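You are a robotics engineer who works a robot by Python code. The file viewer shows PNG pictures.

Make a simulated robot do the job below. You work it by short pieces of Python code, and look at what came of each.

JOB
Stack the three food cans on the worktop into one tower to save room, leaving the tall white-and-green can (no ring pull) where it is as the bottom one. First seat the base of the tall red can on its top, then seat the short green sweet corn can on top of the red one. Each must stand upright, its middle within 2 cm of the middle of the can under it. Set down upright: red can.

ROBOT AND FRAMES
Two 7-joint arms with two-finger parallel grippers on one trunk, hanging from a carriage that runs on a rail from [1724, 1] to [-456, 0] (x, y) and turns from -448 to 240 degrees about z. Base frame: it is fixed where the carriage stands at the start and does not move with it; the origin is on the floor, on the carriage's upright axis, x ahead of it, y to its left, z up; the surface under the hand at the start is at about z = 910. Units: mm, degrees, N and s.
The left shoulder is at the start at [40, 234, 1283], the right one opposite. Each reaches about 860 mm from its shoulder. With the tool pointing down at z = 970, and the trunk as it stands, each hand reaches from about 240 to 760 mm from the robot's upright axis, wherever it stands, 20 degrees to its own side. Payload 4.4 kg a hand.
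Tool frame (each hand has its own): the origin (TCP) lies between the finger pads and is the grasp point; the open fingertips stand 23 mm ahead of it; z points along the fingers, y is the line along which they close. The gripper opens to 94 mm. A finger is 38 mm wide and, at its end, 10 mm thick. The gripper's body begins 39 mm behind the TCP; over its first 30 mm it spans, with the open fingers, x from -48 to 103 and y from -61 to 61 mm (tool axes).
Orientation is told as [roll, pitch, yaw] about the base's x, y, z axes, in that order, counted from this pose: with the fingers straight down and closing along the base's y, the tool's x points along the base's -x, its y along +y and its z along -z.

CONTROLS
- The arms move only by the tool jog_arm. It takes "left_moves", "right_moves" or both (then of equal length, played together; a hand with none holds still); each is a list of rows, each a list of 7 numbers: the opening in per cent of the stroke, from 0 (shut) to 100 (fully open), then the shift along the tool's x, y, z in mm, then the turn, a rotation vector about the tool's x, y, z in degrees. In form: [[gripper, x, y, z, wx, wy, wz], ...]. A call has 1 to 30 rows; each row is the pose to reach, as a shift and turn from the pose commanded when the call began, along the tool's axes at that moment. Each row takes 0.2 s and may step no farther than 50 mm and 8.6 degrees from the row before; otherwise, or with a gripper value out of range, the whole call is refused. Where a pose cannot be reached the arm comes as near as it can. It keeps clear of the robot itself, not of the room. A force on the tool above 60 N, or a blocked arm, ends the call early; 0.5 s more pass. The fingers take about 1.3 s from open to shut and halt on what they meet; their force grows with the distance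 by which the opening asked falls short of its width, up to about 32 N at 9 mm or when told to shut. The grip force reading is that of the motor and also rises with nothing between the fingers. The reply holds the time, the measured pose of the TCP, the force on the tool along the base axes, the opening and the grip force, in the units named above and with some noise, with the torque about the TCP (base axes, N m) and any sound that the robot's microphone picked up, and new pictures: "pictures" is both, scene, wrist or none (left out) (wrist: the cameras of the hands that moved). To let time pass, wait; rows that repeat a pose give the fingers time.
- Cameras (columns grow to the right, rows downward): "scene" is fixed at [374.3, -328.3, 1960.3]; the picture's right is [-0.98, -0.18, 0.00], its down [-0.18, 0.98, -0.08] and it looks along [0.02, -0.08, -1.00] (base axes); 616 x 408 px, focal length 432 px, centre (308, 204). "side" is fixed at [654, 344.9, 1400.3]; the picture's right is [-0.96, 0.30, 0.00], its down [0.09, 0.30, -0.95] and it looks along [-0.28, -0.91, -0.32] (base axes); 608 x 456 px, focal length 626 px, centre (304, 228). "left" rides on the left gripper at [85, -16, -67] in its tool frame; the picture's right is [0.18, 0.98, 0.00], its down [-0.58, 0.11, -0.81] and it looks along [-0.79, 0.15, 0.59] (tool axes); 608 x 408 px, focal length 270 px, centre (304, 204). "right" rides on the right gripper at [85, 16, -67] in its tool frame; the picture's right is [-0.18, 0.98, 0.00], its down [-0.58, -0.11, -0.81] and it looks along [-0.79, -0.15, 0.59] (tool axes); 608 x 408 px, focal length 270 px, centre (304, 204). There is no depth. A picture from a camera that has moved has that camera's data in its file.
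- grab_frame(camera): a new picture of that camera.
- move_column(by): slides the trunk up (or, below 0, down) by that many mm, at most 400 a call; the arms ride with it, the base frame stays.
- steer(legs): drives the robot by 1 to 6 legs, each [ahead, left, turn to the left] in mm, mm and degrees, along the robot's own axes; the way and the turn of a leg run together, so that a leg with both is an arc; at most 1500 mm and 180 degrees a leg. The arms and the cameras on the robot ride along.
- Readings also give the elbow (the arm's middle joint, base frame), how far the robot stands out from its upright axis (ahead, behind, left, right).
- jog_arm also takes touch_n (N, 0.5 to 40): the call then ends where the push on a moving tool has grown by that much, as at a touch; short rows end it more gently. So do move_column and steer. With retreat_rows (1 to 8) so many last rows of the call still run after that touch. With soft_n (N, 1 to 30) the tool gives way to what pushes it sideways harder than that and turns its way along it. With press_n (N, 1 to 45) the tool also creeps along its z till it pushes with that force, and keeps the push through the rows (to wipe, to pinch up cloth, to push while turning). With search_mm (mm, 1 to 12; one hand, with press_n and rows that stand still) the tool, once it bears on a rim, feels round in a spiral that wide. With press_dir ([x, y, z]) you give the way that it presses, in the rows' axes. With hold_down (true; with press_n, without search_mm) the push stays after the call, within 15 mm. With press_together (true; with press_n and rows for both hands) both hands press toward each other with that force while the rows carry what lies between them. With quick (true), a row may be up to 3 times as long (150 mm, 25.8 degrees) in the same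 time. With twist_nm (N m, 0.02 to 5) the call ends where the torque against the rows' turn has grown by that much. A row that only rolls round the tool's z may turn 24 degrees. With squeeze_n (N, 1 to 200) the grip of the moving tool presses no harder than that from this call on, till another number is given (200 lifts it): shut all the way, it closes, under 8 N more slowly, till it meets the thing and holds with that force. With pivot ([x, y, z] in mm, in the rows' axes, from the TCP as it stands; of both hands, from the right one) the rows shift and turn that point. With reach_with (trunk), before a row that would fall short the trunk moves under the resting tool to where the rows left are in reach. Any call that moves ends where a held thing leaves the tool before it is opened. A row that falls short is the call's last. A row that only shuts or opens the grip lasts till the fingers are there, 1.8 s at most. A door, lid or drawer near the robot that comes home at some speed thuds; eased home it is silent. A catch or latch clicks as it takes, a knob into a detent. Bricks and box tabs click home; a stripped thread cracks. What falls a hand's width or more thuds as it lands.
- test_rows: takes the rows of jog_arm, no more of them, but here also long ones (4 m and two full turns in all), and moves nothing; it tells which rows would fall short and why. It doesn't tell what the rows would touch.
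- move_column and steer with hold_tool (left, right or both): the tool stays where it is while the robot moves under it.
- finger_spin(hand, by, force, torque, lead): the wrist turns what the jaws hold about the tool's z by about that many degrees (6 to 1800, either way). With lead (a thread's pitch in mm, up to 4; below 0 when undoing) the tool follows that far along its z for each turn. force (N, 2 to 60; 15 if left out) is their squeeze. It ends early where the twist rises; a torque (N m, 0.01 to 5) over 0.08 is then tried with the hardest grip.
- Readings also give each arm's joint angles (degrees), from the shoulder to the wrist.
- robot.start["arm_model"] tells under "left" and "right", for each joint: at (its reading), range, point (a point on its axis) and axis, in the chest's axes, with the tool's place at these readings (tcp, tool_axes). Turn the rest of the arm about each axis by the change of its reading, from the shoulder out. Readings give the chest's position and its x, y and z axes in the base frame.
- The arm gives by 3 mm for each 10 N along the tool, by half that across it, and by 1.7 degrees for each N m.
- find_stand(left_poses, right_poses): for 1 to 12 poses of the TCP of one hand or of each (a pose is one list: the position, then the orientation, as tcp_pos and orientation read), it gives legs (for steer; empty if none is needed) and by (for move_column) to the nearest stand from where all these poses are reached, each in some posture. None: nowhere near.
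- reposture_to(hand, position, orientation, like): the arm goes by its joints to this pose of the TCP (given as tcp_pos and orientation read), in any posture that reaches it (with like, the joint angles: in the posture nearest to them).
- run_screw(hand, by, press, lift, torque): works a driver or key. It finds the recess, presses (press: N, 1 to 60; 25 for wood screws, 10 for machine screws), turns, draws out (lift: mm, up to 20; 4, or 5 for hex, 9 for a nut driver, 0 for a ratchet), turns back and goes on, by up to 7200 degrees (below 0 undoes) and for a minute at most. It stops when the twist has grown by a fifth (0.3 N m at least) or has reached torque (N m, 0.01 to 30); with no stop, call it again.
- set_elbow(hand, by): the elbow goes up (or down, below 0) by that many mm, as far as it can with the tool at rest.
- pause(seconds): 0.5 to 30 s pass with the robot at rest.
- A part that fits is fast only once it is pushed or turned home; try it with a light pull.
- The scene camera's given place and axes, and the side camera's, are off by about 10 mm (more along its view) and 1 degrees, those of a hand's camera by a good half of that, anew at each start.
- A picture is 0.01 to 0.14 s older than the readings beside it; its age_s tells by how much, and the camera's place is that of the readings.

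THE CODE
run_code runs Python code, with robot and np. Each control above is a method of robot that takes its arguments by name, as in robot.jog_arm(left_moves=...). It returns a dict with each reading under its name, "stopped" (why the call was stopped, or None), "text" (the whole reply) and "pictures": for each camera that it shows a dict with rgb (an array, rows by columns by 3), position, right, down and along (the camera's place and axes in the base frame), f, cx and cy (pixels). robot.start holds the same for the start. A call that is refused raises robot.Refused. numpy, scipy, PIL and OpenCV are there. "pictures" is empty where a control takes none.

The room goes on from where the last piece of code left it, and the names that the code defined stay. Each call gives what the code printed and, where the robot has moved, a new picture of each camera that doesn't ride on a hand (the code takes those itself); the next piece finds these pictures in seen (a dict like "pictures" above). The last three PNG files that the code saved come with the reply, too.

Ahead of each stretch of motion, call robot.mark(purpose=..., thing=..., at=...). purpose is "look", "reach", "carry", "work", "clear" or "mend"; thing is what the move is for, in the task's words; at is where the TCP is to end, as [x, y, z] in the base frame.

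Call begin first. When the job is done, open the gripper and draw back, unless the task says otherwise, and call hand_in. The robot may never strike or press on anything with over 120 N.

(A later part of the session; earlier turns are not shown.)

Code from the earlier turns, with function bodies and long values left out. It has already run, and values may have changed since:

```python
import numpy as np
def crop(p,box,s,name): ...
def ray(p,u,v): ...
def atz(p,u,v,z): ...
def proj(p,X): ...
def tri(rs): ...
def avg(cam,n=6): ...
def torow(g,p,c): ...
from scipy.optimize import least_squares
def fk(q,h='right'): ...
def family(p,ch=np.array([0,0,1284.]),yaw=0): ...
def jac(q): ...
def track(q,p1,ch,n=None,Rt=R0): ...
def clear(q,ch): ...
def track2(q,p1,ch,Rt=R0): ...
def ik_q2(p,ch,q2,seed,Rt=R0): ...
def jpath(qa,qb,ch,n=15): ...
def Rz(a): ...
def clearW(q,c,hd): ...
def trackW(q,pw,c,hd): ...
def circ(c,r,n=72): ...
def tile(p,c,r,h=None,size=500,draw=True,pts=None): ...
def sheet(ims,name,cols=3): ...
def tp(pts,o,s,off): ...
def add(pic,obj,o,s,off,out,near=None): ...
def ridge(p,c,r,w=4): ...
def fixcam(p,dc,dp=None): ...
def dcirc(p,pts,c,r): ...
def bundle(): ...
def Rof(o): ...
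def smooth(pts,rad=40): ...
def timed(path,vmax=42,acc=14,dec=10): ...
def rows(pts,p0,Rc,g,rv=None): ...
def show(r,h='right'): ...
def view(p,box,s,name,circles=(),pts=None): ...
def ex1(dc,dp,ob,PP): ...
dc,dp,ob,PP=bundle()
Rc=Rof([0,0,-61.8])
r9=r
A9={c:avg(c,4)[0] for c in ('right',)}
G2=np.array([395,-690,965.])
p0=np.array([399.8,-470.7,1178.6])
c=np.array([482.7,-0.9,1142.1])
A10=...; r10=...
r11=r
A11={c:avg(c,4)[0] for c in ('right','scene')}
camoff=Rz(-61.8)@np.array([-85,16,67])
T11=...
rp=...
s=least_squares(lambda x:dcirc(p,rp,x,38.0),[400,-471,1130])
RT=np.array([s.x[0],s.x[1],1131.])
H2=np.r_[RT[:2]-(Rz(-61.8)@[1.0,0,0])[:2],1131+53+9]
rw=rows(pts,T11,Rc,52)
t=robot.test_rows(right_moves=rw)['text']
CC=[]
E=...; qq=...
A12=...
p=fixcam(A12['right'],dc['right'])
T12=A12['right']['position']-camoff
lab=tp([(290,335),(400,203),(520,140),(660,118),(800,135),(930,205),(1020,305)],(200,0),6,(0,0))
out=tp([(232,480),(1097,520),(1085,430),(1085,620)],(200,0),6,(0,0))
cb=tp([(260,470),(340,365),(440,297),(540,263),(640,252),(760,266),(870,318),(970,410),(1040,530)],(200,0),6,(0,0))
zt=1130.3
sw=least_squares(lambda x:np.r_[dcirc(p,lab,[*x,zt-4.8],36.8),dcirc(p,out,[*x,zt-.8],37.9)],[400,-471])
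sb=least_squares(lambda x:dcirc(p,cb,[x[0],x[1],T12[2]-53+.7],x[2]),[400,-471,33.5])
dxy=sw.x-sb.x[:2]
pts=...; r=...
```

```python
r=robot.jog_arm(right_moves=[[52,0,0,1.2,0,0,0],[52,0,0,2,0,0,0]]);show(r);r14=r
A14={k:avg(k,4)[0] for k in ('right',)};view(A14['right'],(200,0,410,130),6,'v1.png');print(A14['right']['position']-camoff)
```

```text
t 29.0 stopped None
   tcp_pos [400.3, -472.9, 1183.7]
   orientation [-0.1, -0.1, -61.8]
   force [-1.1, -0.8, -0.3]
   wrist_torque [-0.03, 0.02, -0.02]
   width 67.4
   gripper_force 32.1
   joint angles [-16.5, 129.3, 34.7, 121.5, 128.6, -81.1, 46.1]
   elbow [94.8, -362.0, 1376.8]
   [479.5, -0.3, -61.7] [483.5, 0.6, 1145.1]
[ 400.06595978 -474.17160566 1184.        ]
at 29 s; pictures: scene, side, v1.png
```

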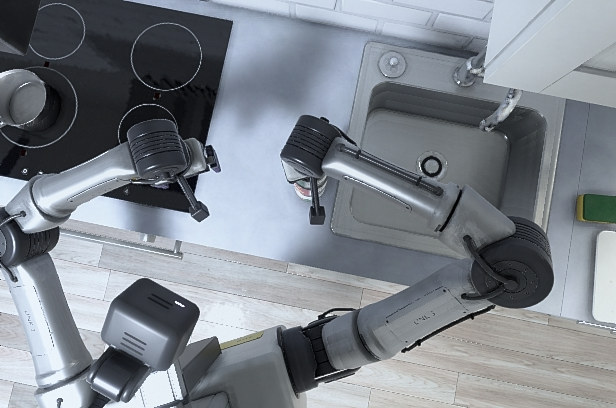

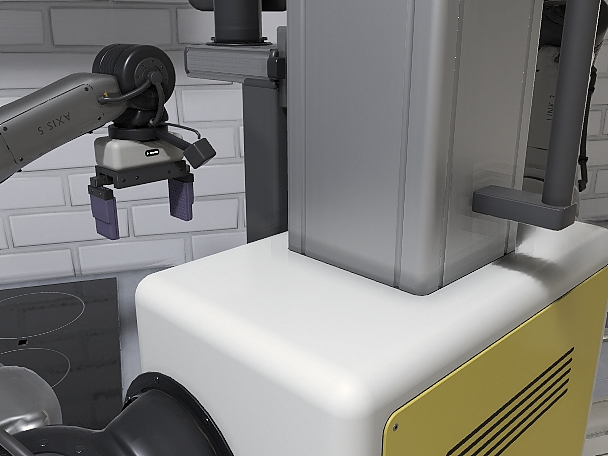

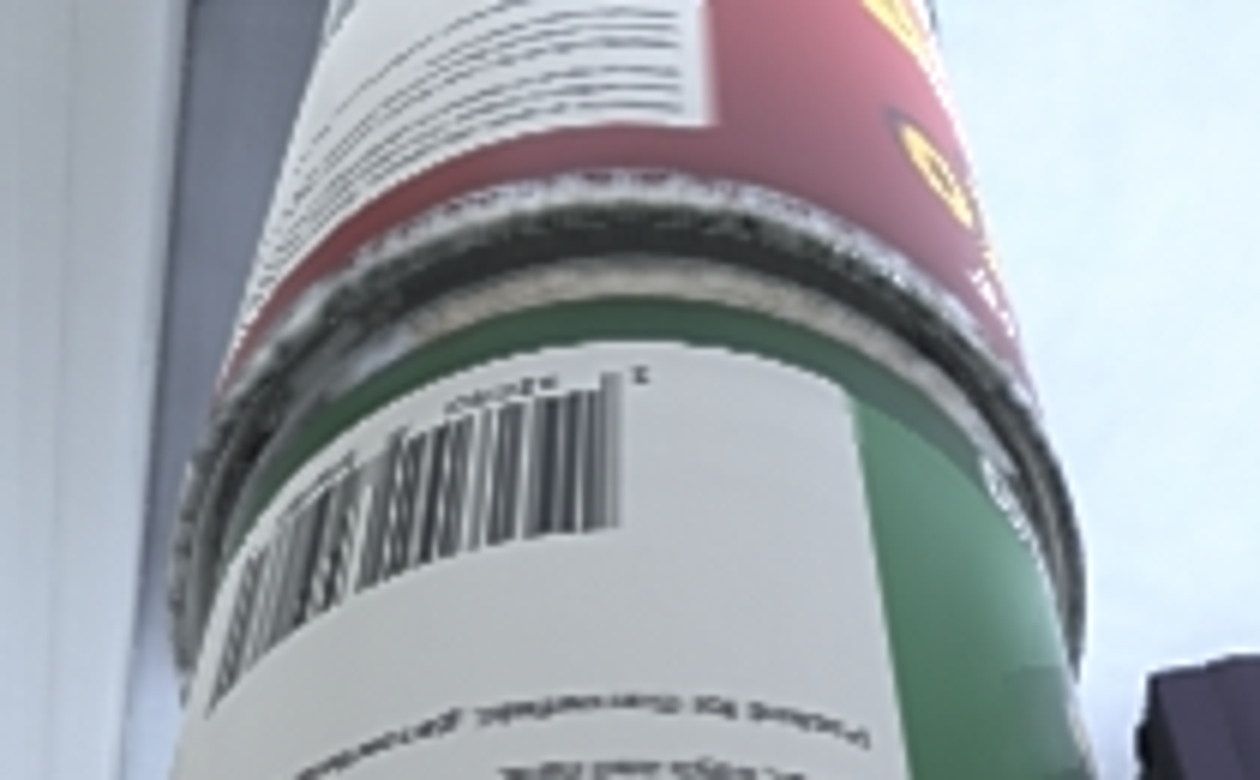

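```python
p0=np.array([400.2,-473.3,1183.7]);E_=np.array([385,-375,1290.])
pts=timed(smooth([p0,[p0[0],p0[1],1280],E_],35),vmax=36,acc=9,dec=10);print(pts.round())
rw=[[100,0,0,0,0,0,0]]+rows(pts,p0,Rc,100);t=robot.test_rows(right_moves=rw)['text'];print(t)
qq=np.array(r14['right_joint angles']);CC=[]
for x in pts:
    qq,E,er,Cc=trackW(qq,x,np.array([483.5,0.6,1145]),-61.8);CC.append(Cc)
print(qq.round(),E.round(),np.min(CC,0).round())
if t.startswith('every') and np.min(CC)>40:
    robot.mark(purpose='clear',thing='short green sweet corn can',at=list(E_))
    r=robot.jog_arm(right_moves=rw);show(r);r15=r;print(r['text'][-200:])
    A15={k:avg(k,4)[0] for k in ('right','scene')};p=fixcam(A15['right'],dc['right'])
    cs=[([399.8,-471.4,910.4],37.6,(0,255,0)),([399.8,-471.4,1020],38,(0,255,0)),([399.4,-473,1130],38,(0,255,0)),([399.8,-473,1212],34.2,(0,255,0))]
    view(p,(150,0,460,300),4,'v1.png',cs);view(fixcam(A15['scene'],dc['scene']),(260,120,370,230),8,'v2.png',cs[-1:])
```

```text
[[ 400. -473. 1192.]
 [ 400. -473. 1207.]
 [ 400. -473. 1231.]
 [ 400. -470. 1262.]
 [ 396. -447. 1282.]
 [ 391. -416. 1286.]
 [ 388. -394. 1288.]
 [ 386. -380. 1289.]
 [ 385. -375. 1290.]]
every row is in reach
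[ -1. 131.  42. 123. 145. -94.  51.] [  71. -296. 1406.] [220.  97.]
t 32.1 stopped None
   tcp_pos [385.4, -373.9, 1289.9]
   orientation [-0.1, -0.1, -61.8]
   force [-0.3, 1.4, -0.1]
   wrist_torque [0.01, 0.01, 0.0]
   width 93.5
   gripper_force 0.1
   joint angles [-0.7, 131.2, 41.9, 122.5, 145.1, -93.5, 50.9]
   elbow [69.3, -291.6, 1408.4]
   [479.5, -0.3, -61.7] [483.6, 0.6, 1145.2]
9.0]
robot x, y, heading: [479.5, -0.3, -61.7]
stands out: [499.0, 94.0, 304.0, 584.0]
chest position: [483.6, 0.6, 1145.2]
chest axes: [[0.4718, -0.8817, 0.0], [0.8817, 0.4718, 0.0], [0.0, 0.0, 1.0]]
at 32 s; pictures: scene, side, v1.png, v2.png
```

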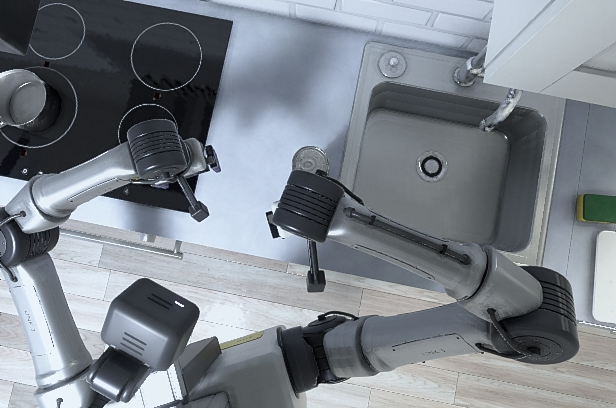

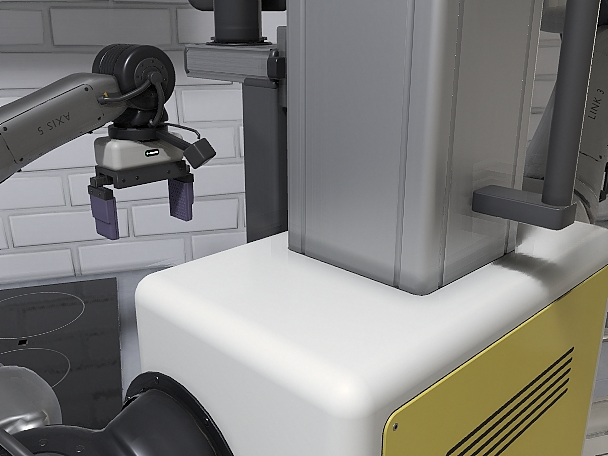

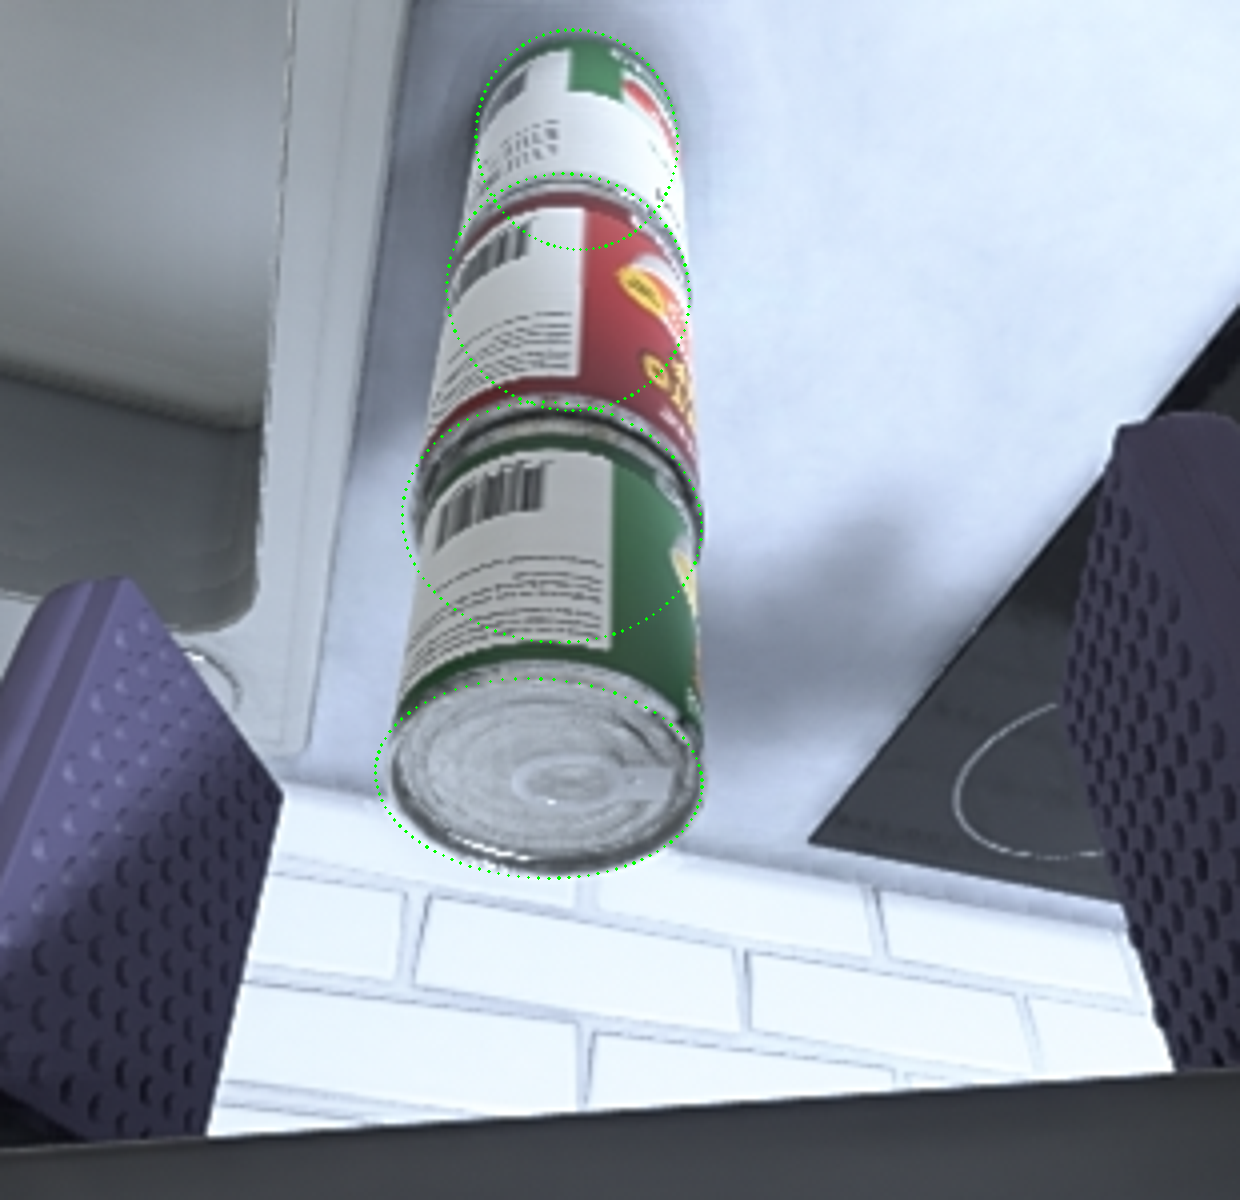

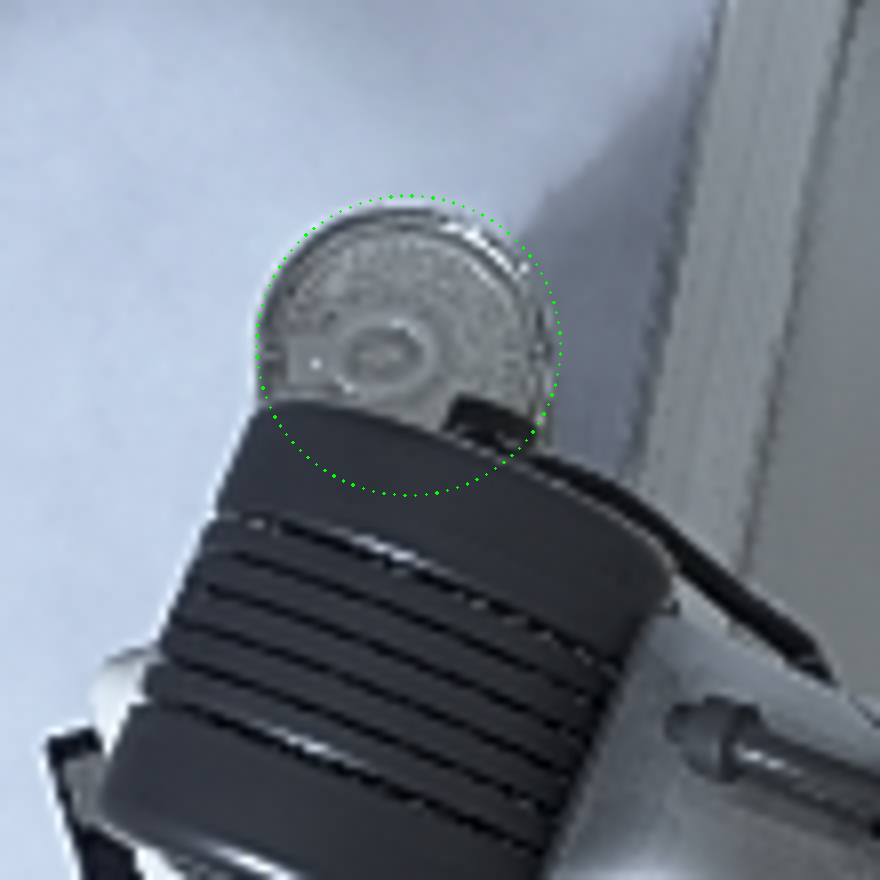

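Request:
hand_in()

```text
Handed in.
```

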